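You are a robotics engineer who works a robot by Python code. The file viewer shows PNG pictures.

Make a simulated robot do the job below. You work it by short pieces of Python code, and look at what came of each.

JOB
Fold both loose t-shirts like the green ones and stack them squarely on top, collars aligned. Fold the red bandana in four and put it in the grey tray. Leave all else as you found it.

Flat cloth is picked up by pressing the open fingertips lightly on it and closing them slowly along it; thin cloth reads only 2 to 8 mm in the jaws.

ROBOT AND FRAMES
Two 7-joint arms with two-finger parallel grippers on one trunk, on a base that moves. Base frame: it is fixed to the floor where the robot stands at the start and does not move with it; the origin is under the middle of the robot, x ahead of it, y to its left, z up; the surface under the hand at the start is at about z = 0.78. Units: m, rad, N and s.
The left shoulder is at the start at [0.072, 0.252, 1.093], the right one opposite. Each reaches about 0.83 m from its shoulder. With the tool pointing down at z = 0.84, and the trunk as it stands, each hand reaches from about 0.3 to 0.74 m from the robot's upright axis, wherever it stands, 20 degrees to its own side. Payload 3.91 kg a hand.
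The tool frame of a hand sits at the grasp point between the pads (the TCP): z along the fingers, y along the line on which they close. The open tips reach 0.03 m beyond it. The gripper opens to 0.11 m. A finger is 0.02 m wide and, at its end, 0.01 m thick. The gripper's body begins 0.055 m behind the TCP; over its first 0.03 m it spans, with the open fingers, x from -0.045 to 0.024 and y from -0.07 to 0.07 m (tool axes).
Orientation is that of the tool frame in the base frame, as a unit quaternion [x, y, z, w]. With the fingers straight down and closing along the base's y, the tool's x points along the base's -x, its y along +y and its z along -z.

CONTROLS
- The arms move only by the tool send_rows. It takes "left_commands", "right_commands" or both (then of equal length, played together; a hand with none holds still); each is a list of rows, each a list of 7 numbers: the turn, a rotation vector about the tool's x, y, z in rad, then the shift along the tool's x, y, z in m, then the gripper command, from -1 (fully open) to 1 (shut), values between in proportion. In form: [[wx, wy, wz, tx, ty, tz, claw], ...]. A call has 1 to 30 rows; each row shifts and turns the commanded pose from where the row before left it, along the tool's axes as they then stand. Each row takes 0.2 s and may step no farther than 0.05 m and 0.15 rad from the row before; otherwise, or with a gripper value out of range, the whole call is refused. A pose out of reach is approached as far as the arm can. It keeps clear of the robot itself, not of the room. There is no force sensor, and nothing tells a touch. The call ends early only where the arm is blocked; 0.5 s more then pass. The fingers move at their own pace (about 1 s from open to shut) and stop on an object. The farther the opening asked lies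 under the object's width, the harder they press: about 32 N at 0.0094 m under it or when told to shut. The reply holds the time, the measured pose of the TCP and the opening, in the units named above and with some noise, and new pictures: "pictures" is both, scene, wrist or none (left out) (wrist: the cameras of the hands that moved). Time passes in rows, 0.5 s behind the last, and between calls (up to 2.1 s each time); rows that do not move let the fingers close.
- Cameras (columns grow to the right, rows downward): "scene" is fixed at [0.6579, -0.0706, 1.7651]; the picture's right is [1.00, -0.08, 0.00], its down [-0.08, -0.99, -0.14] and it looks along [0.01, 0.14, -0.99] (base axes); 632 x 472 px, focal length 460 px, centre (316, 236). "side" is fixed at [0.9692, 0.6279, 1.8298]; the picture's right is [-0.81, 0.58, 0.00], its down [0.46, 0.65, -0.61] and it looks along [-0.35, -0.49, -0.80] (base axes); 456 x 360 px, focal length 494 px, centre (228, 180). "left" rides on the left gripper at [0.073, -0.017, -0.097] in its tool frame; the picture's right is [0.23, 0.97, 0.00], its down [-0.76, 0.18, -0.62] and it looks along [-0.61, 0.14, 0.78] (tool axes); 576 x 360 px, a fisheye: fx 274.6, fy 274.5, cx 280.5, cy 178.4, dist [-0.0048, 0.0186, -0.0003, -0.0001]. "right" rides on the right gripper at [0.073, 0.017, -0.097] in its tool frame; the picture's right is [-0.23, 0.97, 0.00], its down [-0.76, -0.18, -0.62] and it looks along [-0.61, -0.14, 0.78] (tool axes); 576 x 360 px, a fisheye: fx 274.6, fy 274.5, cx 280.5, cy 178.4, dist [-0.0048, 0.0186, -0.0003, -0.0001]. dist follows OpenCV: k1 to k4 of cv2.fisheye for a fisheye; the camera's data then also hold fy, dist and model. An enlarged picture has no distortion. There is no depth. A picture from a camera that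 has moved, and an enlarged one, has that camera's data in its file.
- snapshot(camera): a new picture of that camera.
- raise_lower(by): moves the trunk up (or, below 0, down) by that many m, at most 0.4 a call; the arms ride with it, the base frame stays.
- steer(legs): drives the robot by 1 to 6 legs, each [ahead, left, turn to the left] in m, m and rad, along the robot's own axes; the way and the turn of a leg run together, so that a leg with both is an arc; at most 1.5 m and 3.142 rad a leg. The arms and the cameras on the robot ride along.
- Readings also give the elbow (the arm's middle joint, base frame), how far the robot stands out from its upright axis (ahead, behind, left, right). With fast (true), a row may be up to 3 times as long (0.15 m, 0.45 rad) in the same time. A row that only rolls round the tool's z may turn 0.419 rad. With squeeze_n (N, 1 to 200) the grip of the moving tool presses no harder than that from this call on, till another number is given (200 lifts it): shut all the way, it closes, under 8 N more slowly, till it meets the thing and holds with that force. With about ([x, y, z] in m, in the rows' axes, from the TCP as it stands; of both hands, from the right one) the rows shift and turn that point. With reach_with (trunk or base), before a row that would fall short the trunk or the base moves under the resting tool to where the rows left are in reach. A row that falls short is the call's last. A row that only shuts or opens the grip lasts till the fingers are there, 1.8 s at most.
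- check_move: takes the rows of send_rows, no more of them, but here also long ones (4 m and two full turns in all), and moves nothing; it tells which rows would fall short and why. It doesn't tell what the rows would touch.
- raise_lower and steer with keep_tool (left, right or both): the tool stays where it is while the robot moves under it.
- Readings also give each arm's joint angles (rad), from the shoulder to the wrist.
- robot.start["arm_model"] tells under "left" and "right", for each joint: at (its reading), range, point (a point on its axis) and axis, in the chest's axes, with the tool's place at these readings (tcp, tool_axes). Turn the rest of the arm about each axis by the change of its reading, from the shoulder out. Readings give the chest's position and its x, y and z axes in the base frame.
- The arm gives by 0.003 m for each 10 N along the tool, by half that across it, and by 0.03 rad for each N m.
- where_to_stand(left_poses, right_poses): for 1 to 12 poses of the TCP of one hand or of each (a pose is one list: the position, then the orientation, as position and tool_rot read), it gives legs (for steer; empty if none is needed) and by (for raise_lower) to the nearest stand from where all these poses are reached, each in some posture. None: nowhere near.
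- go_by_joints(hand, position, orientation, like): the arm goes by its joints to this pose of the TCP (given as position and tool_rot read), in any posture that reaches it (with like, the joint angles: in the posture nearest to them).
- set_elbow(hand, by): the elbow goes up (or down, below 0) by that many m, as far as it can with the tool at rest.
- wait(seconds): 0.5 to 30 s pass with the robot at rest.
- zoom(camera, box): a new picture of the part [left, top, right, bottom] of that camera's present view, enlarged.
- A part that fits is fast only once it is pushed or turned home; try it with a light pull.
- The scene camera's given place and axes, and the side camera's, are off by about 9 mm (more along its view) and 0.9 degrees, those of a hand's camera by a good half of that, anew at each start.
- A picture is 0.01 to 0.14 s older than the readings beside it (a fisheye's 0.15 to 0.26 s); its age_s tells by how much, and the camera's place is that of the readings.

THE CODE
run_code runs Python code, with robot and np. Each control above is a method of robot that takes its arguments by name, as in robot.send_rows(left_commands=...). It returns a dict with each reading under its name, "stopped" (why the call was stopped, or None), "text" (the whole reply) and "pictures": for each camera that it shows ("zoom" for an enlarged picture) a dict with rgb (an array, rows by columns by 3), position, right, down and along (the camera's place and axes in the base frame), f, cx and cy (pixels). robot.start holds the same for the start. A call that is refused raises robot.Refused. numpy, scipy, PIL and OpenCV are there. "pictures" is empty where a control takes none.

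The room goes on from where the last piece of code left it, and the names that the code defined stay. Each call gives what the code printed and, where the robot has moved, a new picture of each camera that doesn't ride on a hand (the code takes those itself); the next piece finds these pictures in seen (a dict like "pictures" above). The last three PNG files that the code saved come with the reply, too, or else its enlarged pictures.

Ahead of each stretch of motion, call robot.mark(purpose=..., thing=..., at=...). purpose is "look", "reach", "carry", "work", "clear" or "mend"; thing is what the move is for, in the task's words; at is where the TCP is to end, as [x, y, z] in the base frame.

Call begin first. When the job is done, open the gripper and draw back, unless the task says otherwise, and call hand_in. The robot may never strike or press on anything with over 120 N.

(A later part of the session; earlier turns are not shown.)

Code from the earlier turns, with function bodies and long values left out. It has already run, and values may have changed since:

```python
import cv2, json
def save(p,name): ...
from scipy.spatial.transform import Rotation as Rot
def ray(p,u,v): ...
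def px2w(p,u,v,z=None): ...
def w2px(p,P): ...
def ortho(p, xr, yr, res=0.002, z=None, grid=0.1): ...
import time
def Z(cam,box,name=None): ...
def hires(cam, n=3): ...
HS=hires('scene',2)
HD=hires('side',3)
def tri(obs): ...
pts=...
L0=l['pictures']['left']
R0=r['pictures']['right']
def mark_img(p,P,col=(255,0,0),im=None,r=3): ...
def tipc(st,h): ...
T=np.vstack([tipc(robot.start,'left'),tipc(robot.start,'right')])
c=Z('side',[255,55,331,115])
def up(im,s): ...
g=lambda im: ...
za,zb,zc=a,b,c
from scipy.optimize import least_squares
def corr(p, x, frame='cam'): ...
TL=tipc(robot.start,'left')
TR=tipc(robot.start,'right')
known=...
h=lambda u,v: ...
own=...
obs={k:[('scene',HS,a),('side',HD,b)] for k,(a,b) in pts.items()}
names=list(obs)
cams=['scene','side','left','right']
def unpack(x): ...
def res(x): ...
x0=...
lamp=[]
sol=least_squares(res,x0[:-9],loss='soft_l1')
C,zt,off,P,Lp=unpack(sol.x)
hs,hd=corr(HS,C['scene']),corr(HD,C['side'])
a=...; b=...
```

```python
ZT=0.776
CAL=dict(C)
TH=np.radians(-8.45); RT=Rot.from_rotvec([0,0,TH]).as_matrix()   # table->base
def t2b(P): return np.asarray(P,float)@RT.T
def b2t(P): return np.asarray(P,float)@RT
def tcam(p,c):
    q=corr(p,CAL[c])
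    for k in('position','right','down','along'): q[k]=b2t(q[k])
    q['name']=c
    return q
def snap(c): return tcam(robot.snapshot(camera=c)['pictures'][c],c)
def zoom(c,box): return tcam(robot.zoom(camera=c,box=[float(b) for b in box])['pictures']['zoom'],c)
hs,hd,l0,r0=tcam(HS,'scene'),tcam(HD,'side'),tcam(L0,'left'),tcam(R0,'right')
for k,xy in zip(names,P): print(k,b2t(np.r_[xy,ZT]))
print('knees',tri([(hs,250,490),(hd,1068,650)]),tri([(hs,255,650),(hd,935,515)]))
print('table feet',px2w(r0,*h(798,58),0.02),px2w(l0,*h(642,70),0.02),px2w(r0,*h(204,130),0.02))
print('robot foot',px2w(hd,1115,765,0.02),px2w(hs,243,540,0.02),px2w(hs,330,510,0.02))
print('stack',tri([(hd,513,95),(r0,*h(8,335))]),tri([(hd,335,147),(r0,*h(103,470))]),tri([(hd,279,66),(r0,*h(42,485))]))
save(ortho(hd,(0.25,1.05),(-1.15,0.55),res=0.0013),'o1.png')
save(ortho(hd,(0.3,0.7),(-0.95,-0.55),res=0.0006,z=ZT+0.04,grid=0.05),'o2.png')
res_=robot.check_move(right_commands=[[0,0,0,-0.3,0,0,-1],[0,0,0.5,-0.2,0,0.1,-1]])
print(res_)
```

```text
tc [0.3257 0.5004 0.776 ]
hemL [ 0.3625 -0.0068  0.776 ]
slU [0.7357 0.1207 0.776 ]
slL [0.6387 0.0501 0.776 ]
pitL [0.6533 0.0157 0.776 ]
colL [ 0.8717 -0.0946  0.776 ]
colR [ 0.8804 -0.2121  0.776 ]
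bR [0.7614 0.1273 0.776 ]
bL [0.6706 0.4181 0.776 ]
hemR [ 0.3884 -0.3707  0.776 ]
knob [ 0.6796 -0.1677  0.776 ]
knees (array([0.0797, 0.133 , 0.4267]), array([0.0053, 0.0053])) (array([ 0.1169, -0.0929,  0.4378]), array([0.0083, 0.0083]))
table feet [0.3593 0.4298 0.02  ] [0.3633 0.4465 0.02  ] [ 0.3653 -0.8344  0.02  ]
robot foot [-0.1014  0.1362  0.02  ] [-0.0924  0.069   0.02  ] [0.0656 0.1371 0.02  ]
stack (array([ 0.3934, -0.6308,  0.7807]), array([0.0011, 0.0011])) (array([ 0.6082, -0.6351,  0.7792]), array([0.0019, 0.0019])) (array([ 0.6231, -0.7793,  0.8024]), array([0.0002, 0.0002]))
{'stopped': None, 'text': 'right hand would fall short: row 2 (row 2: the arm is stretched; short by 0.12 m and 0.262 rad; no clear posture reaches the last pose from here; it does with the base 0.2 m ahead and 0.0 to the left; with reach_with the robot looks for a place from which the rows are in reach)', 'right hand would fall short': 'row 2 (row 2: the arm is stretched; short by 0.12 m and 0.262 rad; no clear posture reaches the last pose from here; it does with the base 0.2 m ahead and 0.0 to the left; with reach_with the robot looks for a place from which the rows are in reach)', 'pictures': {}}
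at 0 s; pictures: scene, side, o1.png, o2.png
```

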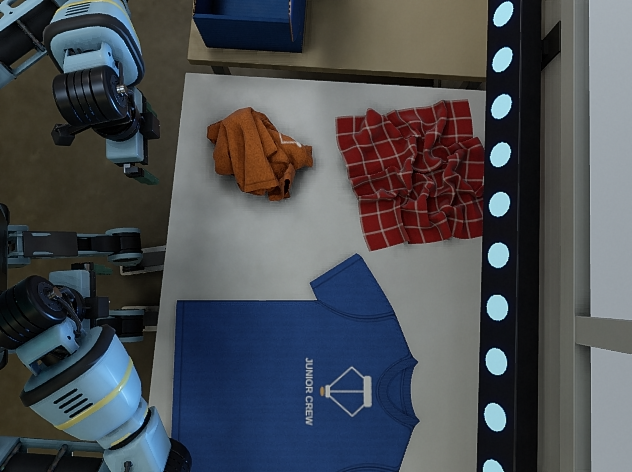

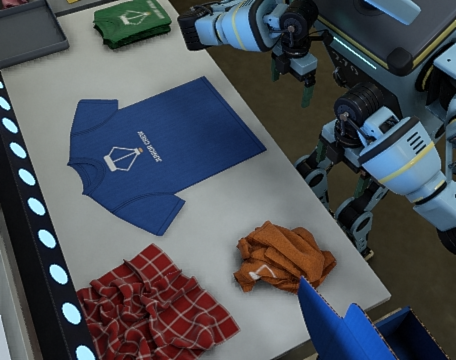

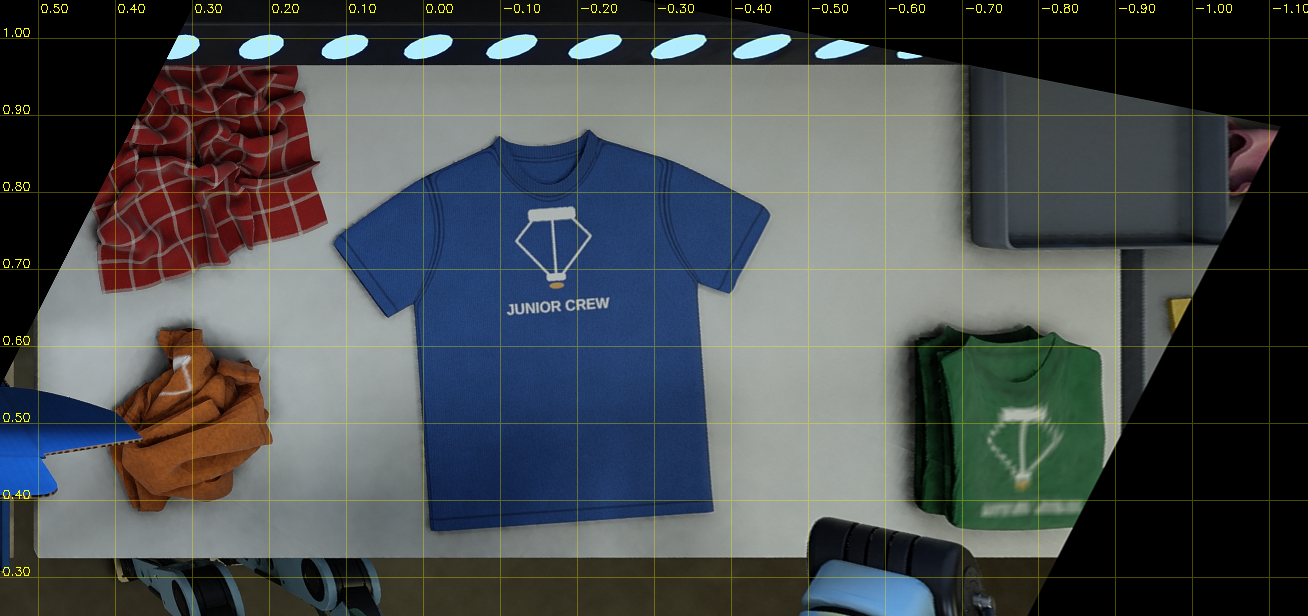

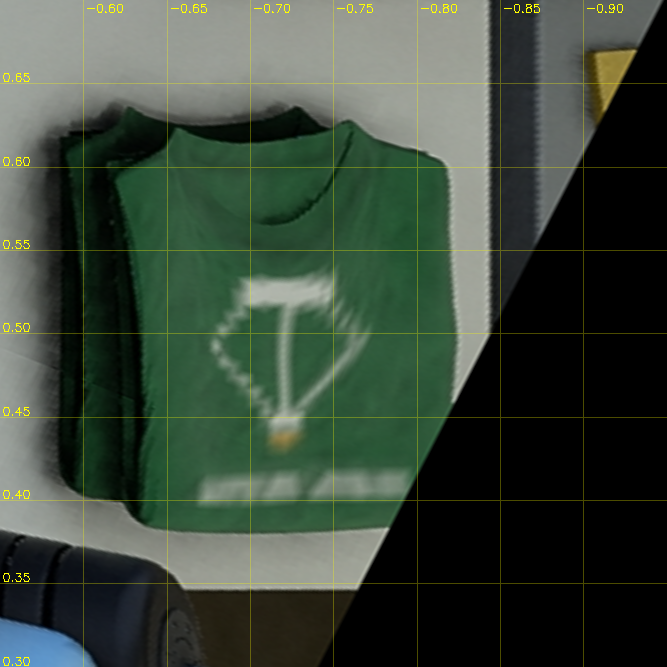

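```python
from scipy.spatial.transform import Slerp
R0d=np.array([[-1.,0,0],[0,1,0],[0,0,-1]])
def Rz(d): return Rot.from_euler('z',d,degrees=True).as_matrix()
def ori(yaw=0,tilt=0,tdir=0):
    # fingers down, yawed; then tips leaned by tilt toward table direction tdir (deg)
    ax=Rz(tdir)@np.array([0,-1.,0])
    return Rot.from_rotvec(ax*np.radians(tilt)).as_matrix()@Rz(yaw)@R0d
ST=robot.start
def meas(hn,st=None):
    st=ST if st is None else st
    R=RT.T@Rot.from_quat(st[hn+'_tool_rot']).as_matrix(); p=b2t(st[hn+'_position'])
    return p+0.03*R[:,2],R,st[hn+'_finger_gap']      # tip point
CMD={hn:meas(hn) for hn in('left','right')}
def claw(g): return float(np.clip(1-2*g/0.11,-1,1))
def rows_from(start,poses):
    p,R,g=start; out=[]
    for q,Q,gg in poses:
        w=Rot.from_matrix(R.T@Q).as_rotvec(); t=R.T@((q-0.03*Q[:,2])-(p-0.03*R[:,2]))
        out.append([*map(float,w),*map(float,t),claw(gg)]); p,R=q,Q
    return out
def pose7(tip,R): return [*map(float,t2b(np.array(tip)-0.03*R[:,2])),*map(float,Rot.from_matrix(RT@R).as_quat())]
def base(st=None):
    st=ST if st is None else st
    x,y,a=st['robot x, y, heading']; return np.r_[b2t([x,y,0])[:2],np.degrees(a-TH)]
def rebase(pose,b):
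    # pose as seen from a future stand b, put relative to the present stand
    c=base(); D=Rz(c[2]-b[2]); return (D@(np.array(pose[0])-[b[0],b[1],0])+[c[0],c[1],0],D@pose[1],pose[2])
def chk(L=None,R=None,b=None):
    kw={}
    for hn,ps in(('left',L),('right',R)):
        if ps is not None:
            ps=[(np.array(p[0],float),p[1],p[2]) for p in ps]
            if b is not None: ps=[rebase(p,b) for p in ps]
            kw[hn+'_commands']=rows_from(CMD[hn],ps)
    return robot.check_move(**kw)['text']
print(base(),CMD)
print(robot.check_move(right_commands=[[0,0,-1.57,-0.6,0,0,-1]])['text'])
print(robot.check_move(right_commands=[[0,0,1.57,-0.6,0,0,-1]])['text'])
SL=np.array([0.802,-0.003,ZT]);SR=np.array([0.824,-0.315,ZT])
print(robot.where_to_stand(left_poses=[pose7(SL,ori(-86))],right_poses=[pose7(SR,ori(94))])['text'])
for bu in(0.05,0.08,0.11,0.14):
  for s in(1,-1):
    print(bu,s,chk([(SL+[0,0,.05],ori(4-90*s),.05),(SL,ori(4-90*s),.05)],[(SR+[0,0,.05],ori(4+90*s),.05),(SR,ori(4+90*s),.05)],b=(bu,-0.16,0)))
```

```text
[-0.0003  0.0008  8.3354] {'left': (array([0.3439, 0.2651, 0.96  ]), array([[-0.9879, -0.1549,  0.    ],
       [-0.1549,  0.9879,  0.    ],
       [ 0.    ,  0.    , -1.    ]]), 0.11), 'right': (array([ 0.2992, -0.0226,  0.9579]), array([[-0.9891, -0.147 , -0.0051],
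       [-0.1469,  0.9891, -0.0068],
       [ 0.006 , -0.006 , -1.    ]]), 0.11)}
right hand would fall short: row 1 (row 1: the arm is stretched; short by 0.212 m and 0.559 rad; no clear posture reaches the last pose from here; it does with the base 0.3 m ahead and 0.0 to the left; with reach_with the robot looks for a place from which the rows are in reach)
right hand would fall short: row 1 (row 1: the arm is stretched; short by 0.212 m and 0.541 rad; no clear posture reaches the last pose from here; it does with the base 0.3 m ahead and 0.0 to the left; with reach_with the robot looks for a place from which the rows are in reach)
legs: [[0.225, -0.3, 0.0]]
by: 0.0
0.05 1 left hand would fall short: row 1, 2 (row 1: the arm is stretched; short by 0.047 m and 0.175 rad; no clear posture reaches the last pose from here; it does with the base 0.1 m ahead and 0.0 to the left; with reach_with the robot looks for a place from which the rows are in reach)
right hand would fall short: row 1, 2 (row 1: the arm is stretched; short by 0.074 m and 0.244 rad; no clear posture reaches the last pose from here; it does with the base 0.1 m ahead and 0.0 to the left and the trunk moved by -0.15; with reach_with the robot looks for a place from which the rows are in reach)
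0.05 -1 left hand would fall short: row 1, 2 (row 1: the arm is stretched; short by 0.047 m and 0.175 rad; no clear posture reaches the last pose from here; it does with the base 0.1 m ahead and 0.0 to the left; with reach_with the robot looks for a place from which the rows are in reach)
right hand would fall short: row 1, 2 (row 1: the arm is stretched; short by 0.073 m and 0.209 rad; no clear posture reaches the last pose from here; it does with the base 0.1 m ahead and 0.0 to the left and the trunk moved by -0.15; with reach_with the robot looks for a place from which the rows are in reach)
0.08 1 left hand would fall short: row 1, 2 (row 1: the arm is stretched; short by 0.017 m and 0.07 rad; the last pose is in reach with the trunk moved by -0.1 m; with reach_with the robot looks for a place from which the rows are in reach)
right hand would fall short: row 1, 2 (row 1: the arm is stretched; short by 0.04 m and 0.14 rad; the last pose is in reach with the trunk moved by -0.25 m; with reach_with the robot looks for a place from which the rows are in reach)
0.08 -1 left hand would fall short: row 1, 2 (row 1: the arm is stretched; short by 0.017 m and 0.07 rad; the last pose is in reach with the trunk moved by -0.1 m; with reach_with the robot looks for a place from which the rows are in reach)
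right hand would fall short: row 1, 2 (row 1: the arm is stretched; short by 0.041 m and 0.122 rad; the last pose is in reach with the trunk moved by -0.25 m; with reach_with the robot looks for a place from which the rows are in reach)
0.11 1 right hand would fall short: row 1, 2 (row 1: the arm is stretched; short by 0.008 m and 0.035 rad; the last pose is in reach with the trunk moved by -0.05 m; with reach_with the robot looks for a place from which the rows are in reach)
0.11 -1 right hand would fall short: row 1, 2 (row 1: the arm is stretched; short by 0.008 m and 0.017 rad; the last pose is in reach with the trunk moved by -0.05 m; with reach_with the robot looks for a place from which the rows are in reach)
0.14 1 every row is in reach
0.14 -1 every row is in reach
at 0 s; pictures: scene, side
```

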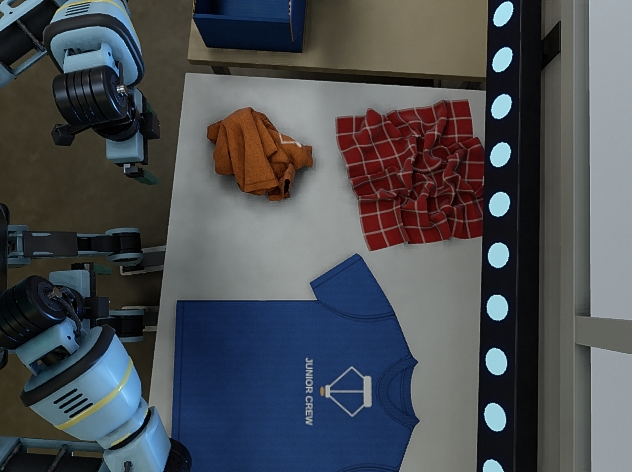

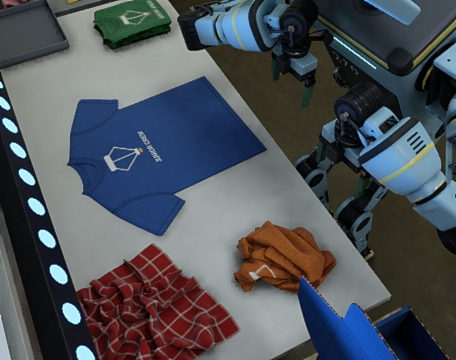

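```python
B=(0.135,-0.16,2)
for s in(1,-1):
    def path(sg):
        v=-0.16+sg*0.155; y=-90*s*sg
        S0=SL if sg>0 else SR
        return [(S0+[0,0,.05],ori(4+y),.05),(S0,ori(4+y),.05),([0.83,v,ZT+.15],ori(y,20),0),([0.85,v,ZT+.3],ori(y,45),0),([0.86,v,ZT+.48],ori(y,70),0),
        ([0.72,v,ZT+.36],ori(y,45),0),([0.56,v,ZT+.2],ori(y,20),0),([0.46,v,ZT+.08],ori(y,0),0),([0.39,v,ZT+.01],ori(y,0),0),([0.37,v,ZT+.03],ori(y,0),.05)]
    print(s,chk(path(1),path(-1),b=B))
# side folds
vc=-0.16
def foldpaths(sg,far_yaw=0,near_yaw=0):
    far=[([0.81,vc+sg*.17,ZT+.05],ori(far_yaw,10),.05),([0.81,vc+sg*.17,ZT],ori(far_yaw,10),.05),([0.81,vc+sg*.10,ZT+.07],ori(far_yaw,10),0),([0.81,vc+sg*.03,ZT+.01],ori(far_yaw,10),0)]
    near=[([0.51,vc+sg*.25,ZT+.05],ori(near_yaw),.05),([0.51,vc+sg*.25,ZT],ori(near_yaw),.05),([0.51,vc+sg*.10,ZT+.15],ori(near_yaw),0),([0.51,vc-sg*.05,ZT+.01],ori(near_yaw),0)]
    return far,near
for sg in(1,-1):
    f,n=foldpaths(sg)
    print(sg,'far=left',chk(f,n,b=B)); print(sg,'far=right',chk(n,f,b=B))
```

```text
1 left hand would fall short: row 9, 10 (row 9: joint 4 at its end (1 is at the shoulder); short by 0.055 m and 0.0 rad; the last pose is in reach with the trunk moved by 0.1 m; with reach_with the robot looks for a place from which the rows are in reach)
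right hand would fall short: row 9, 10 (row 9: joint 4 at its end (1 is at the shoulder); short by 0.088 m and 0.0 rad; the last pose is in reach with the trunk moved by 0.1 m; with reach_with the robot looks for a place from which the rows are in reach)
-1 left hand would fall short: row 7, 8, 9, 10 (row 7: joint 6, 7 at its end (1 is at the shoulder); short by 0.018 m and 0.035 rad; the last pose is in reach with the trunk moved by 0.1 m; with reach_with the robot looks for a place from which the rows are in reach)
right hand would fall short: row 7, 8, 9, 10 (row 7: joint 6, 7 at its end (1 is at the shoulder); short by 0.044 m and 0.087 rad; the last pose is in reach with the trunk moved by 0.1 m; with reach_with the robot looks for a place from which the rows are in reach)
1 far=left right hand would fall short: row 1, 2, 3 (row 1: the arm would meet the robot's body; short by 0.072 m and 0.0 rad; another posture of the arm reaches the last pose; with reach_with the robot looks for a place from which the rows are in reach)
1 far=right right hand would fall short: row 1, 2, 3, 4 (row 1: the arm would meet the robot's body; short by 0.087 m and 0.035 rad; another posture of the arm reaches the last pose; with reach_with the robot looks for a place from which the rows are in reach)
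-1 far=left left hand would fall short: row 1, 2, 3, 4 (row 1: the arm would meet the robot's body; short by 0.108 m and 0.035 rad; the last pose is in reach with the trunk moved by -0.05 m; with reach_with the robot looks for a place from which the rows are in reach)
-1 far=right left hand would fall short: row 1, 2, 3 (row 1: the arm would meet the robot's body; short by 0.086 m and 0.0 rad; another posture of the arm reaches the last pose; with reach_with the robot looks for a place from which the rows are in reach)
at 0 s; pictures: scene, side
```

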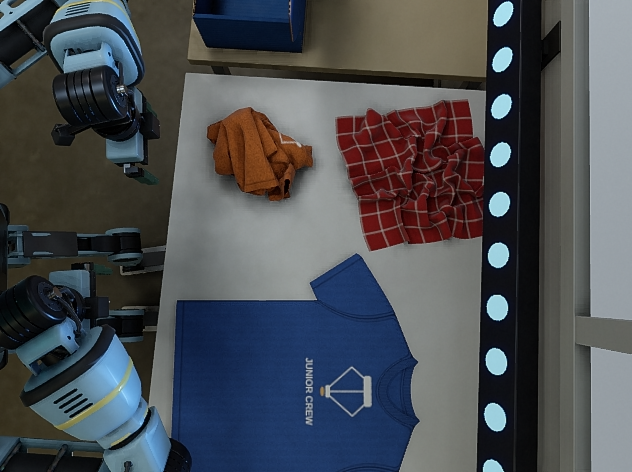

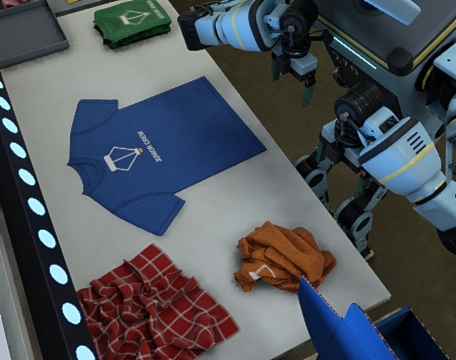

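```python
import re
t=time.time()
def short(txt):
    if 'every row' in txt: return ' . '
    m=re.search(r'\(row (\d+): ([^;]*);',txt); w=m.group(2)
    return ' S ' if 'stretched' in w else ' B ' if 'body' in w else ' J%s'%re.search(r'\d',w).group(0) if 'joint' in w else ' A '
park=[([0.45,0.45,1.0],ori(0),.05)]*3
ys=np.arange(0.35,-0.66,-0.05)
print('     '+''.join('%3d'%round(y*100) for y in ys))
for x in np.arange(0.75,0.19,-0.05):
    print('%.2f '%x+''.join(short(chk(park,[([0.45,-0.2,0.9],ori(0),.05),([x,y,ZT+.06],ori(0),.05),([x,y,ZT],ori(0),.05)],b=(0,0,0))) for y in ys))
print(time.time()-t)
```

```text
35 30 25 20 15 10  5  0 -5-10-15-20-25-30-35-40-45-50-55-60-65
0.75  B  B  B  S  S  S  S  S  S  S  S  S  S  S  S  S  S  S  S  S  S 
0.70  B  B  B  B  B  B  B  S  S  S  .  .  .  .  .  S  S  S  S  S  S 
0.65  B  B  B  B  B  S  B  .  .  .  .  .  .  .  .  .  .  .  S  S  S 
0.60  B  B  B  B  B  B  .  .  .  .  .  .  .  .  .  .  .  .  .  .  S 
0.55  B  B  B  B  B  .  .  .  .  .  .  .  .  .  .  .  .  .  .  .  . 
0.50  B  B  B  B  .  .  .  .  .  .  .  .  .  .  .  .  .  .  .  .  . 
0.45  B  B  B  B  .  .  .  .  .  .  .  .  .  .  .  .  .  .  .  .  . 
0.40  B  B  B  B  .  .  .  .  .  .  .  .  .  .  .  .  .  .  .  .  . 
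0.35  B  B  B  B  .  .  .  .  .  .  .  .  .  .  .  .  .  .  .  .  . 
0.30  B  B  B  B  .  .  .  .  .  .  J4 J4 J4 J4 J4 .  .  .  .  .  . 
0.25  B  B  B  B  .  .  .  .  .  J4 J4 J4 J4 J4 J4 J4 .  .  .  .  . 
0.20  B  B  B  B  B  B  B  B  J4 J4 J4 J4 J4 J4 J4 J4 J4 .  .  .  . 
146.71914911270142
at 0 s; pictures: scene, side
```

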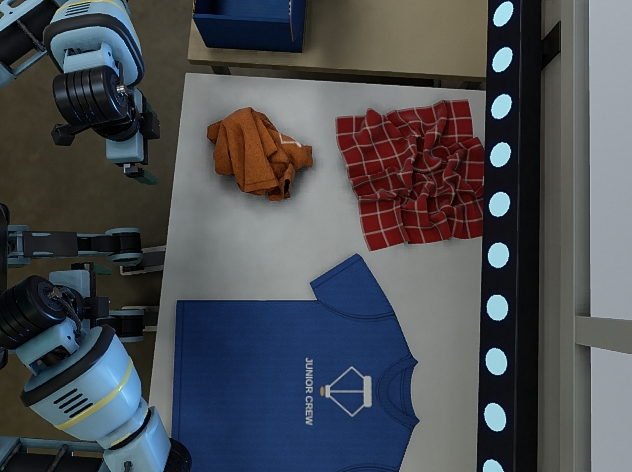

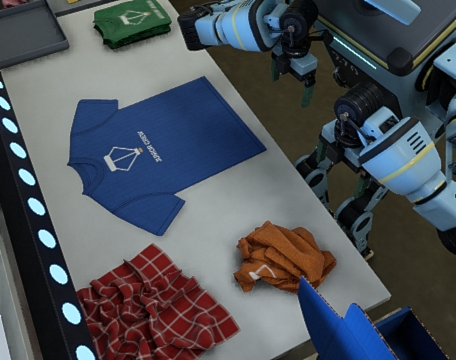

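```python
from scipy.interpolate import PchipInterpolator
HN=('left','right')
def upd(r):
    global ST
    ST=r
    if r.get('stopped'): print('STOPPED:',r['stopped'])
def sync(keepgap=True):
    for hn in HN:
        p,R,g=meas(hn); CMD[hn]=(p,R,CMD[hn][2])
def rep(tag=''):
    s=tag+' t=%.1f base=%s'%(ST['time_s'],np.round(base(),3))
    for hn in HN:
        p,R,g=meas(hn); c=CMD[hn]
        s+='\n  %s tip %s err(mm) %s rot %.1f gap %.4f'%(hn,np.round(p,4),np.round((p-c[0])*1000,1),np.degrees(Rot.from_matrix(c[1].T@R).magnitude()),g)
    print(s)
def mark(purpose,thing,tip,R=None):
    R=R0d if R is None else R
    robot.mark(purpose=purpose,thing=thing,at=[float(x) for x in t2b(np.array(tip,float)-0.03*R[:,2])])
def goto_base(u,v,hd,keep=None,via=None):
    legs=[];c=base()
    for tg in (via or [])+[(u,v,hd)]:
        d=(Rz(-c[2])@np.array([tg[0]-c[0],tg[1]-c[1],0]))[:2]; th=np.radians(tg[2]-c[2])
        V=np.eye(2) if abs(th)<1e-4 else np.array([[np.sin(th),np.cos(th)-1],[1-np.cos(th),np.sin(th)]])/th
        a=np.linalg.solve(V,d); legs.append([float(a[0]),float(a[1]),float(th)]); c=np.array(tg,float)
    r=robot.steer(legs=legs,**({'keep_tool':keep} if keep else {})); upd(r); sync(); return r
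def plan(W,vmax=0.04,wmax=0.12,ease=True):
    # W: {hand:[(tip,R,gap),...]} equal lengths; smooth path through all, common timing
    seq={hn:[CMD[hn]]+[(np.array(p,float),R,g) for p,R,g in ws] for hn,ws in W.items()}
    n=len(next(iter(seq.values()))); d=[]
    for i in range(n-1):
        m=0.3
        for s in seq.values():
            a,b=s[i],s[i+1]
            m=max(m,np.linalg.norm((b[0]-.03*b[1][:,2])-(a[0]-.03*a[1][:,2]))/vmax,Rot.from_matrix(a[1].T@b[1]).magnitude()/wmax,abs(b[2]-a[2])/0.02)
        d.append(m)
    T=np.r_[0,np.cumsum(d)]; N=max(1,int(np.ceil(T[-1]))+(1 if ease and T[-1]>3 else 0))
    while True:
        w=np.ones(N)
        if ease and N>3: w[0]=w[-1]=0.5
        ts=np.cumsum(w)/w.sum()*T[-1]; ts[-1]=T[-1]; out={}; ok=True
        for hn,s in seq.items():
            Pp=PchipInterpolator(T,np.array([x[0] for x in s]))(ts) if n>2 else np.array([s[0][0]+(s[1][0]-s[0][0])*t/T[-1] for t in ts])
            Rr=Slerp(T,Rot.from_matrix([x[1] for x in s]))(ts).as_matrix(); G=np.interp(ts,T,[x[2] for x in s])
            out[hn]=list(zip(Pp,Rr,G)); rw=np.array(rows_from(CMD[hn],out[hn]))
            if np.linalg.norm(rw[:,:3],axis=1).max()>0.148 or np.linalg.norm(rw[:,3:6],axis=1).max()>0.0495: ok=False
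        if ok: return out
        N+=1
def play(out,check=True,**kw):
    N=len(next(iter(out.values())))
    k=int(np.ceil(N/30)); m=int(np.ceil(N/k))
    for i in range(0,N,m):
        cm={hn+'_commands':rows_from(CMD[hn],ps[i:i+m]) for hn,ps in out.items()}
        if check:
            c=robot.check_move(**cm)['text']
            if 'every row' not in c: print('NOT SENT:',c); return False
        r=robot.send_rows(**cm,pictures='none',**kw); upd(r)
        for hn,ps in out.items(): CMD[hn]=ps[i:i+m][-1]
        if r.get('stopped') or 'short' in r['text']:
            print(r['text']); sync(); return False
    return True
def move(L=None,R=None,check=True,kw={},**k):
    W={hn:w for hn,w in(('left',L),('right',R)) if w is not None}
    return play(plan(W,**k),check=check,**kw)
# shoulder pinch points, 28 mm inside the edge
SL=np.array([0.793,-0.003,ZT]);SR=np.array([0.815,-0.315,ZT])
mark('reach','blue t-shirt',SL)
r=goto_base(0.135,-0.16,2); print(r['text']); rep()
ok=move([(SL+[-.06,0,.10],ori(-70),.06),(SL+[0,0,.035],ori(-86),.04)],[(SR+[-.06,0,.10],ori(78),.06),(SR+[0,0,.035],ori(94),.04)]); rep()
a,b=snap('left'),snap('right')
save(np.hstack([mark_img(a,SL),mark_img(b,SR)]),'h.png')
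```

```text
time_s: 2.5
left_position: [0.5101, -0.0105, 0.9898]
left_tool_rot: [0.052, 0.999, 0.0, 0.0]
left_finger_gap: 0.11
left_joint angles: [1.824, 0.826, -0.937, 2.285, 1.712, -2.016, 1.436]
left_elbow: [0.4722, 0.2641, 1.0441]
right_position: [0.3933, -0.2769, 0.9878]
right_tool_rot: [0.056, 0.998, -0.003, -0.004]
right_finger_gap: 0.11
right_joint angles: [1.908, 0.298, -1.086, 2.351, 1.756, -2.005, 2.051]
right_elbow: [0.4661, -0.5449, 1.0451]
trunk travel left (down, up): [-0.357, 0.157]
robot x, y, heading: [0.11, -0.1762, -0.111]
stands out: [0.46, 0.3, 0.56, 0.4]
chest position: [0.1642, -0.1849, 1.1031]
chest axes: [[0.8583, -0.0958, -0.5042], [0.1111, 0.9938, 0.0003], [0.5011, -0.0562, 0.8636]]
 t=2.5 base=[ 0.135 -0.158  2.09 ]
  left tip [0.5061 0.0646 0.9598] err(mm) [0. 0. 0.] rot 0.0 gap 0.1100
  right tip [ 0.4295 -0.2163  0.9578] err(mm) [0. 0. 0.] rot 0.0 gap 0.1100
 t=5.9 base=[ 0.135 -0.158  2.09 ]
  left tip [ 0.7922 -0.0034  0.8119] err(mm) [-0.8 -0.4  0.9] rot 0.4 gap 0.0399
  right tip [ 0.8148 -0.3157  0.8111] err(mm) [-0.2 -0.7  0.1] rot 0.2 gap 0.0403
at 6 s; pictures: scene, side, h.png
```

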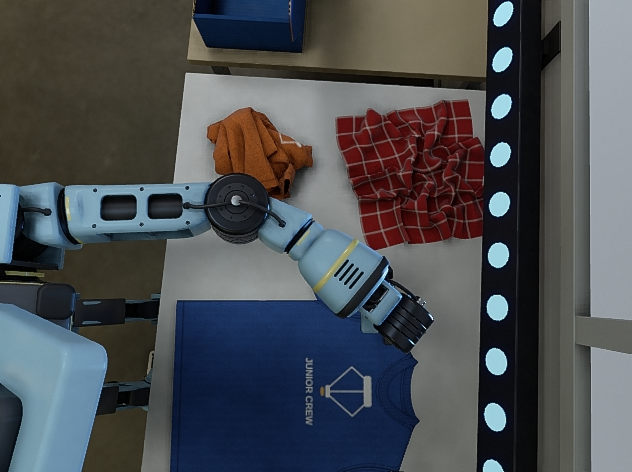

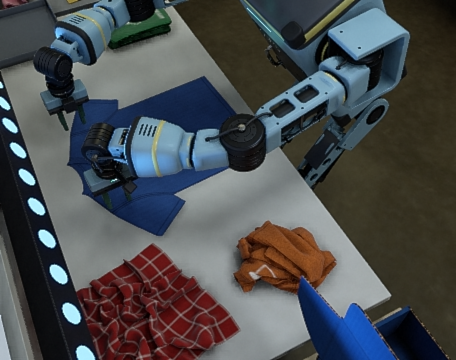

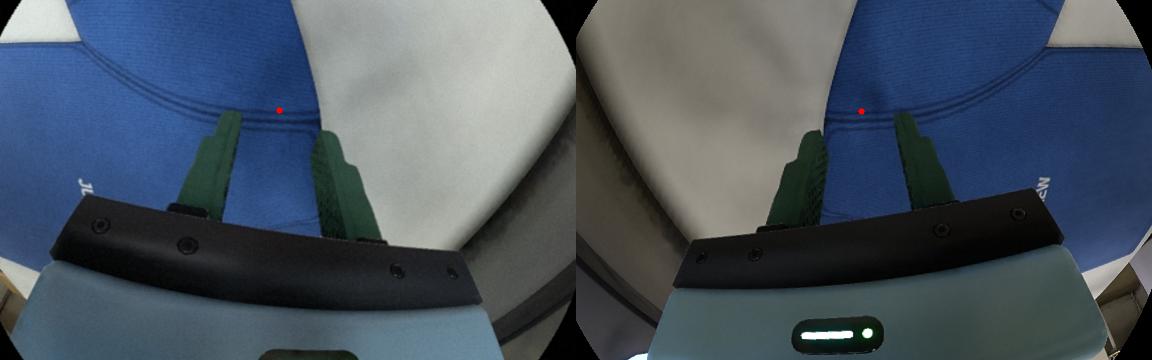

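```python
def foot(im,xr,yr,res,tip,R,g,col=(255,0,0)):
    for s in(-1,1):
        Q=np.array([np.array(tip)+R@np.array([x,s*(g/2+y),0]) for x,y in((-.01,0),(.01,0),(.01,.01),(-.01,.01))])
        pp=np.stack([(yr[1]-Q[:,1])/res,(xr[1]-Q[:,0])/res],-1).round().astype(np.int32)
        cv2.polylines(im,[pp],True,col,1)
    return im
def local(p,tip,R=None,g=None,half=0.1,res=0.0004,z=None,grid=0.05):
    xr=(tip[0]-half,tip[0]+half);yr=(tip[1]-half,tip[1]+half)
    im=ortho(p,xr,yr,res,z=z,grid=grid)[:int(2*half/res)-1,:int(2*half/res)-1].copy()
    return im if R is None else foot(im,xr,yr,res,tip,R,g)
save(np.hstack([local(a,SL,ori(-86),.04,z=ZT+.004),local(b,SR,ori(94),.04,z=ZT+.004)]),'h.png')
print(tri([(a,80,41),(hs,632,600),(hd,526,581)]),tri([(b,1047-576,46),(hd,356,329)]))
print(px2w(a,80,41,ZT+.004),px2w(b,1047-576,46,ZT+.004),px2w(hd,356,329,ZT+.004))
```

```text
(array([0.6535, 0.0174, 0.7818]), array([0.0017, 0.0013, 0.0006])) (array([ 0.6809, -0.3538,  0.7781]), array([0.0013, 0.0013]))
[0.6522 0.0186 0.78  ] [ 0.6808 -0.3545  0.78  ] [ 0.6824 -0.3506  0.78  ]
at 6 s; pictures: h.png
```

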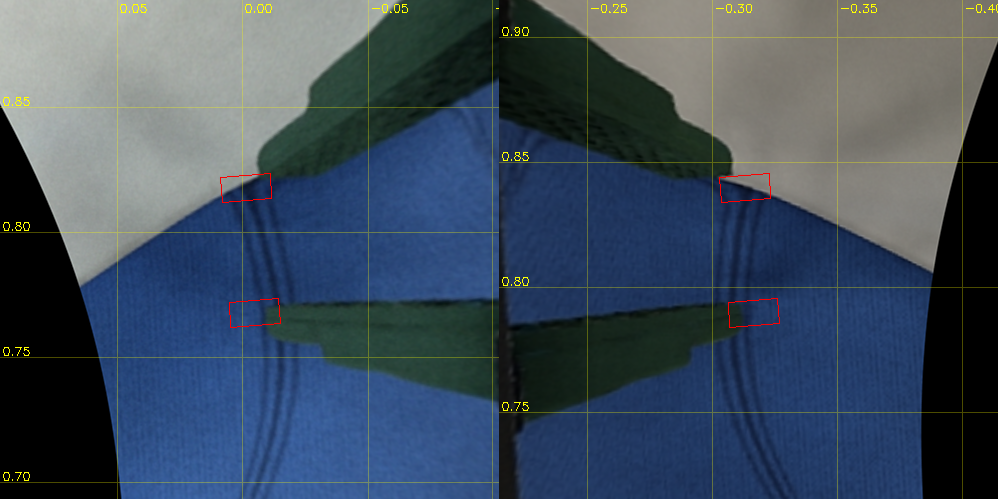

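```python
move([(SL+[0,0,0.001],ori(-86),.04)],[(SR+[0,0,0.001],ori(94),.04)],vmax=0.015); rep()
a,b=snap('left'),snap('right')
save(np.hstack([a['rgb'],b['rgb']]),'h.png')
```

```text
t=7.0 base=[ 0.135 -0.158  2.09 ]
  left tip [ 0.793  -0.0028  0.7843] err(mm) [0.  0.2 7.3] rot 0.2 gap 0.0399
  right tip [ 0.8145 -0.3151  0.7792] err(mm) [-0.5 -0.1  2.2] rot 0.3 gap 0.0404
at 7 s; pictures: scene, side, h.png
```

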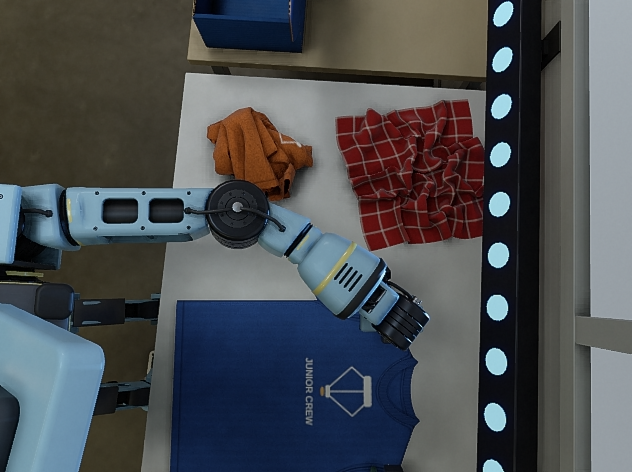

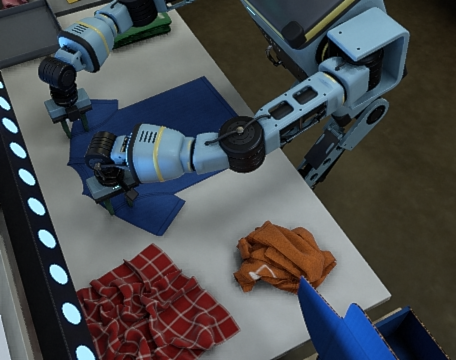

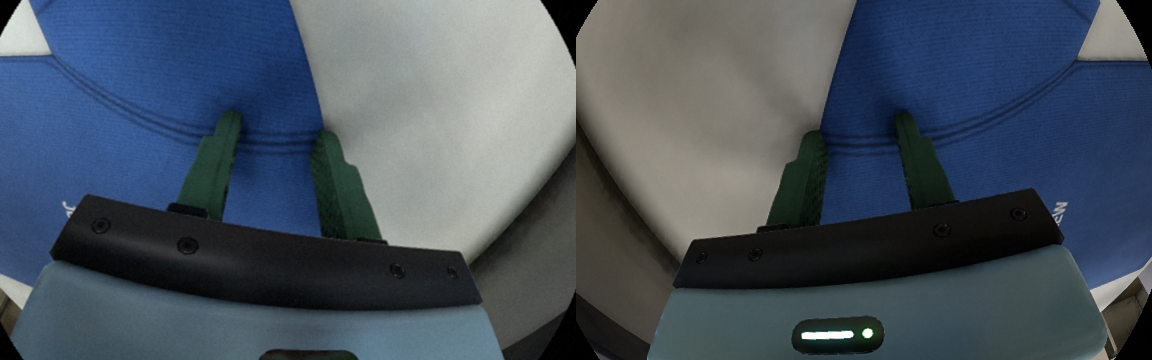

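```python
def close(hands,n=6,dz={},to=0.0):
    out={}
    for hn in hands:
        p,R,g=CMD[hn]; q=p+[0,0,dz.get(hn,0)]
        out[hn]=[(q,R,g+(to-g)*(i+1)/n) for i in range(n)]+[(q,R,to)]
    return play(out,check=False)
def hands(name='h.png'):
    global a,b
    a,b=snap('left'),snap('right'); save(np.hstack([a['rgb'],b['rgb']]),name)
close(HN,dz={'left':0.0045}); rep()
hands('h0.png')
mark('work','blue t-shirt',[0.86,-0.005,ZT+.48],ori(-90,70))
if min(ST['left_finger_gap'],ST['right_finger_gap'])>0.0012:
    move([(SL+[0,0,0.07],ori(-86,8),0)],[(SR+[0,0,0.07],ori(94,8),0)],vmax=0.025); rep()
    hands()
    save(zoom('side',[20,60,210,240]),'s.png')
```

```text
t=10.3 base=[ 0.135 -0.158  2.09 ]
  left tip [ 0.7927 -0.0034  0.7846] err(mm) [-0.3 -0.4  3.1] rot 0.4 gap 0.0036
  right tip [ 0.8141 -0.3144  0.7792] err(mm) [-0.9  0.6  2.2] rot 0.2 gap 0.0035
 t=11.4 base=[ 0.135 -0.158  2.09 ]
  left tip [ 0.7922 -0.0037  0.8464] err(mm) [-0.8 -0.7  0.4] rot 0.3 gap 0.0036
  right tip [ 0.8148 -0.3146  0.8464] err(mm) [-0.2  0.4  0.4] rot 0.2 gap 0.0035
at 12 s; pictures: scene, side, h0.png, h.png, s.png
```

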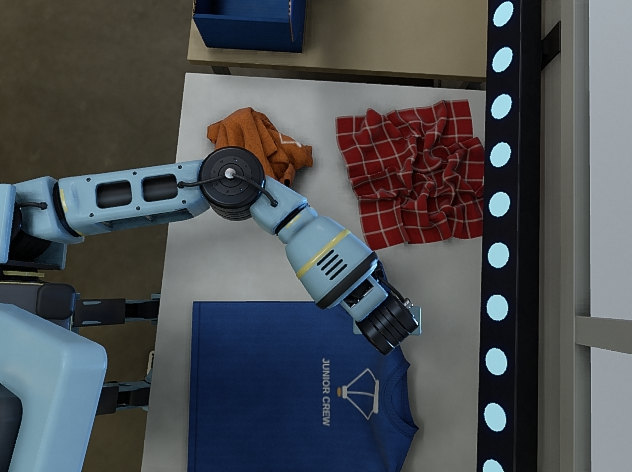

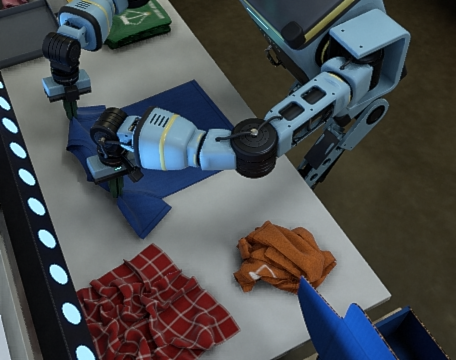

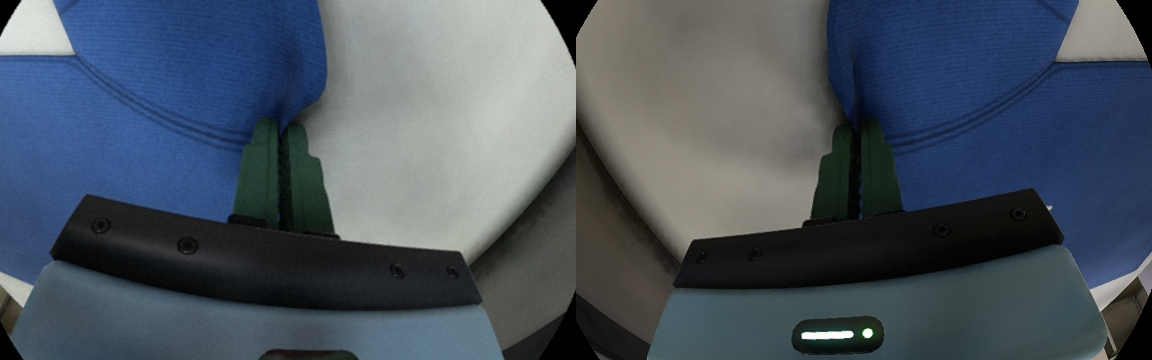

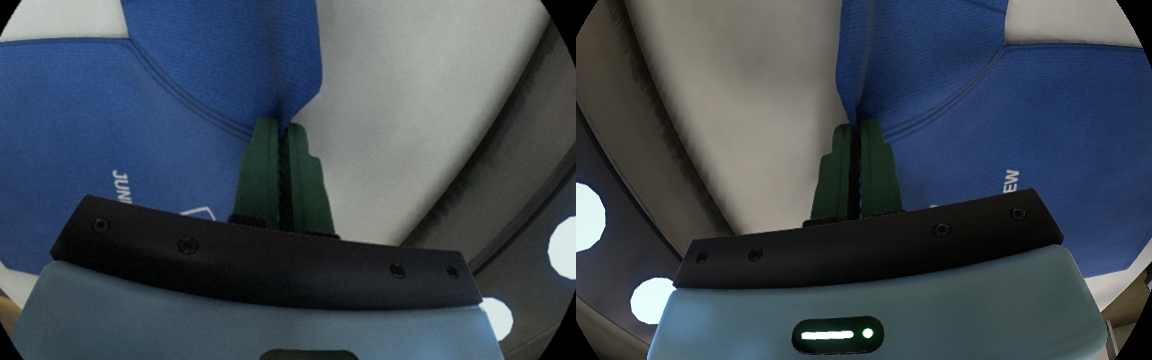

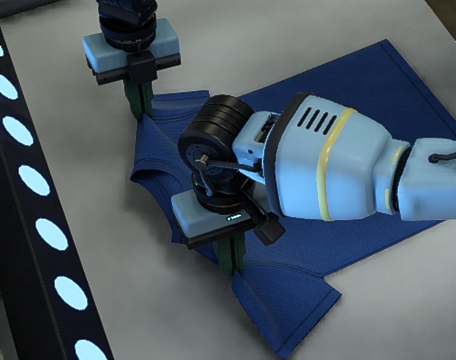

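```python
vc=-0.16
def pair(u,h,tilt,w=0.155,g=0,vc_=None,yaw=0):
    v=vc if vc_ is None else vc_
    return ([u,v+w,0.782+h],ori(-90+yaw,tilt),g),([u,v-w,0.779+h],ori(90+yaw,tilt),g)
def both(ps,**k): return move([p[0] for p in ps],[p[1] for p in ps],**k)
both([pair(0.82,0.2,30),pair(0.845,0.34,55),pair(0.855,0.44,70)],vmax=0.035); rep()
hands(); save(zoom('side',[0,0,300,237]),'s.png')
```

```text
t=14.9 base=[ 0.135 -0.158  2.09 ]
  left tip [ 0.8545 -0.0056  1.2222] err(mm) [-0.5 -0.6  0.2] rot 0.1 gap 0.0035
  right tip [ 0.8544 -0.3142  1.2197] err(mm) [-0.6  0.8  0.7] rot 0.3 gap 0.0034
at 15 s; pictures: scene, side, h.png, s.png
```

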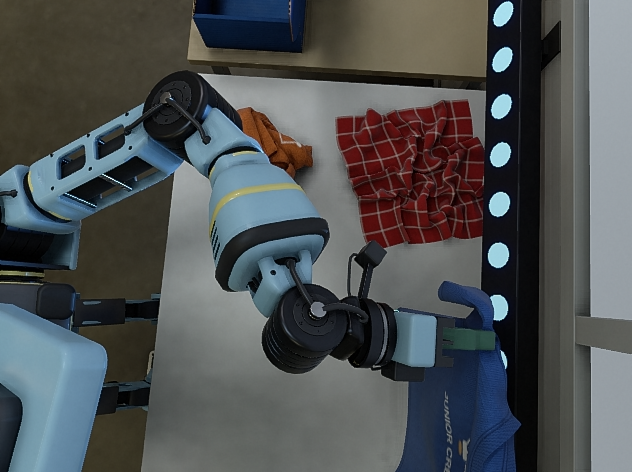

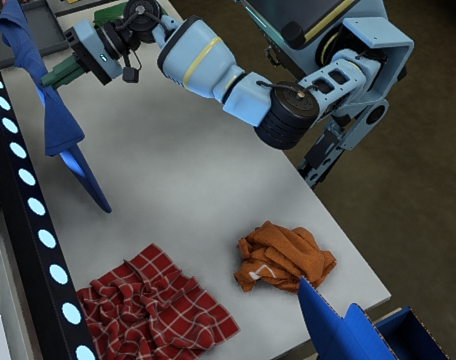

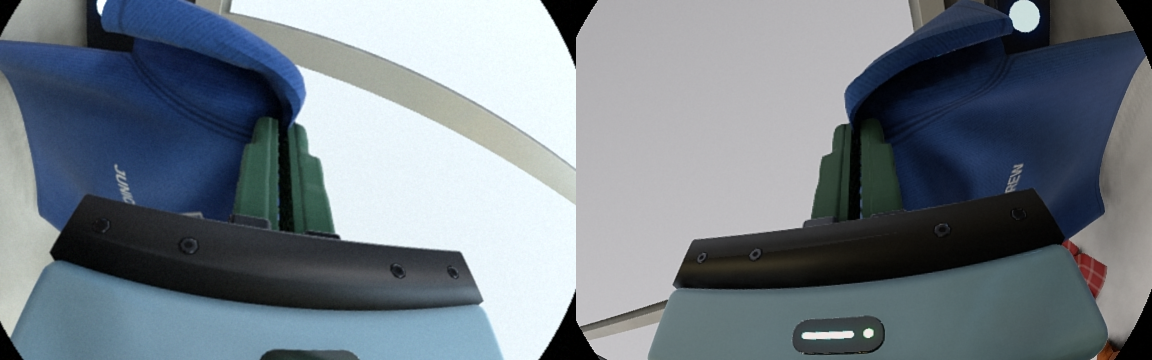

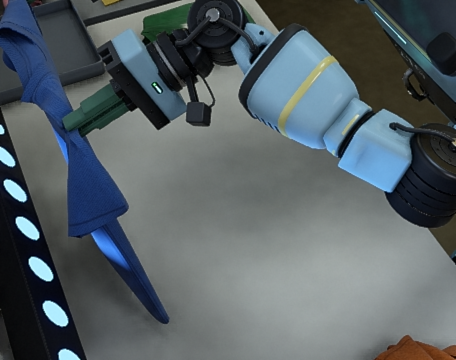

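```python
z=zoom('side',[0,0,300,237])
print(tri([(z,168,323),(b,1105-576,213)]))
sc=snap('scene'); 
save(zoom('scene',[360,260,580,472]),'s.png')
lay=[pair(0.83,0.40,62),pair(0.70,0.275,50),pair(0.56,0.135,35),pair(0.47,0.04,25),pair(0.43,0.008,20)]
for bu in(0.135,0.09,0.05,0.02):
    print(bu,chk([pair(0.855,0.44,70)[0]]+[p[0] for p in lay],[pair(0.855,0.44,70)[1]]+[p[1] for p in lay],b=(bu,-0.16,0)))
```

```text
(array([0.8246, 0.0003, 0.787 ]), array([0.0002, 0.0002]))
0.135 left hand would fall short: row 4, 5, 6 (row 4: joint 4 at its end (1 is at the shoulder); short by 0.022 m and 0.035 rad; the last pose is in reach with the trunk moved by 0.1 m; with reach_with the robot looks for a place from which the rows are in reach)
right hand would fall short: row 4, 5, 6 (row 4: joint 4 at its end (1 is at the shoulder); short by 0.017 m and 0.017 rad; the last pose is in reach with the trunk moved by 0.1 m; with reach_with the robot looks for a place from which the rows are in reach)
0.09 left hand would fall short: row 5, 6 (row 5: joint 4 at its end (1 is at the shoulder); short by 0.041 m and 0.052 rad; the last pose is in reach with the trunk moved by 0.05 m; with reach_with the robot looks for a place from which the rows are in reach)
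right hand would fall short: row 5, 6 (row 5: joint 4 at its end (1 is at the shoulder); short by 0.031 m and 0.035 rad; the last pose is in reach with the trunk moved by 0.05 m; with reach_with the robot looks for a place from which the rows are in reach)
0.05 every row is in reach
0.02 every row is in reach
at 17 s; pictures: scene, side, s.png
```

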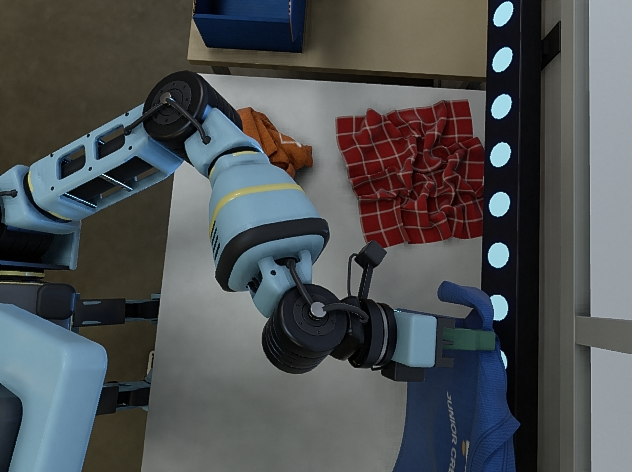

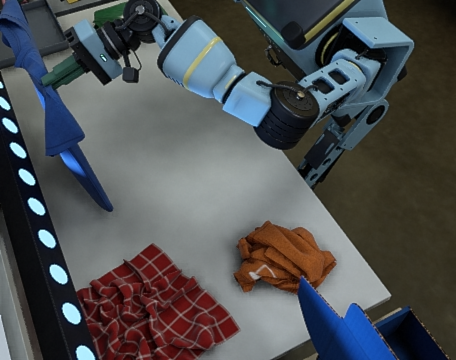

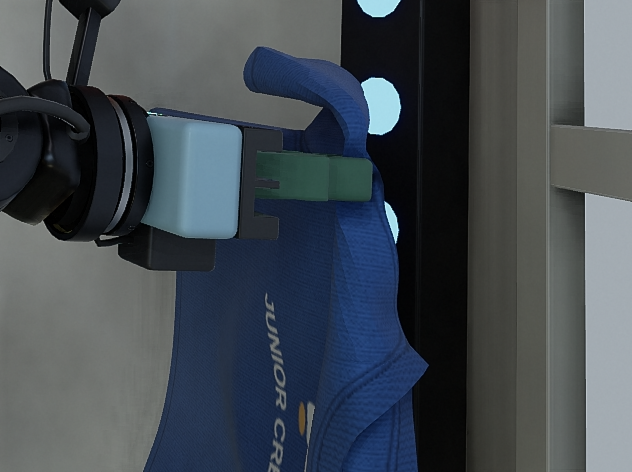

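```python
z=zoom('scene',[360,260,580,472]); hands()
for uv in[(145,470),(165,410),(175,340),(177,280)]:
    print(uv,[ (zz,np.round(px2w(z,*uv,zz),3)) for zz in(0.78,0.80)])
ima=a['rgb'].copy();imb=b['rgb'].copy()
for uv in[(145,470),(165,410),(175,340),(177,280)]:
    for zz,col in((0.78,(255,0,0)),(0.80,(0,255,0))):
        X=px2w(z,*uv,zz); mark_img(a,X,col,ima,1); mark_img(b,X,col,imb,1)
save(up(np.hstack([ima[20:260,:200],imb[20:260,-200:]]),3),'h.png')
```

```text
(145, 470) [(0.78, array([ 0.832, -0.311,  0.78 ])), (0.8, array([ 0.829, -0.304,  0.8  ]))]
(165, 410) [(0.78, array([ 0.848, -0.258,  0.78 ])), (0.8, array([ 0.844, -0.252,  0.8  ]))]
(175, 340) [(0.78, array([ 0.854, -0.197,  0.78 ])), (0.8, array([ 0.85 , -0.192,  0.8  ]))]
(177, 280) [(0.78, array([ 0.853, -0.144,  0.78 ])), (0.8, array([ 0.849, -0.14 ,  0.8  ]))]
at 17 s; pictures: h.png
```

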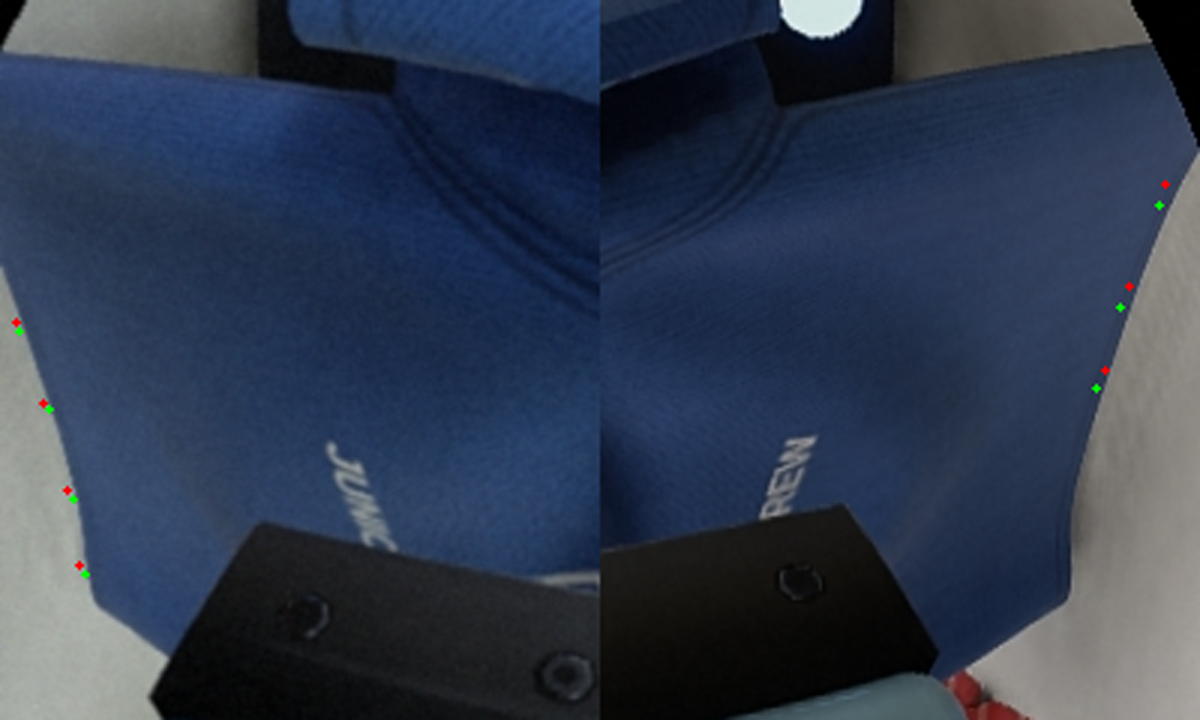

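```python
mark('work','blue t-shirt',[0.42,-0.005,0.79],ori(-90,20))
both([pair(0.868,0.438,68),pair(0.80,0.402,60),pair(0.70,0.305,50)],vmax=0.025); rep()
hands(); save(zoom('side',[0,0,300,237]),'s.png')
```

```text
t=19.4 base=[ 0.135 -0.158  2.09 ]
  left tip [ 0.6991 -0.0055  1.0869] err(mm) [-0.9 -0.5 -0.1] rot 0.2 gap 0.0035
  right tip [ 0.6991 -0.3147  1.0842] err(mm) [-0.9  0.3  0.2] rot 0.4 gap 0.0033
at 20 s; pictures: scene, side, h.png, s.png
```

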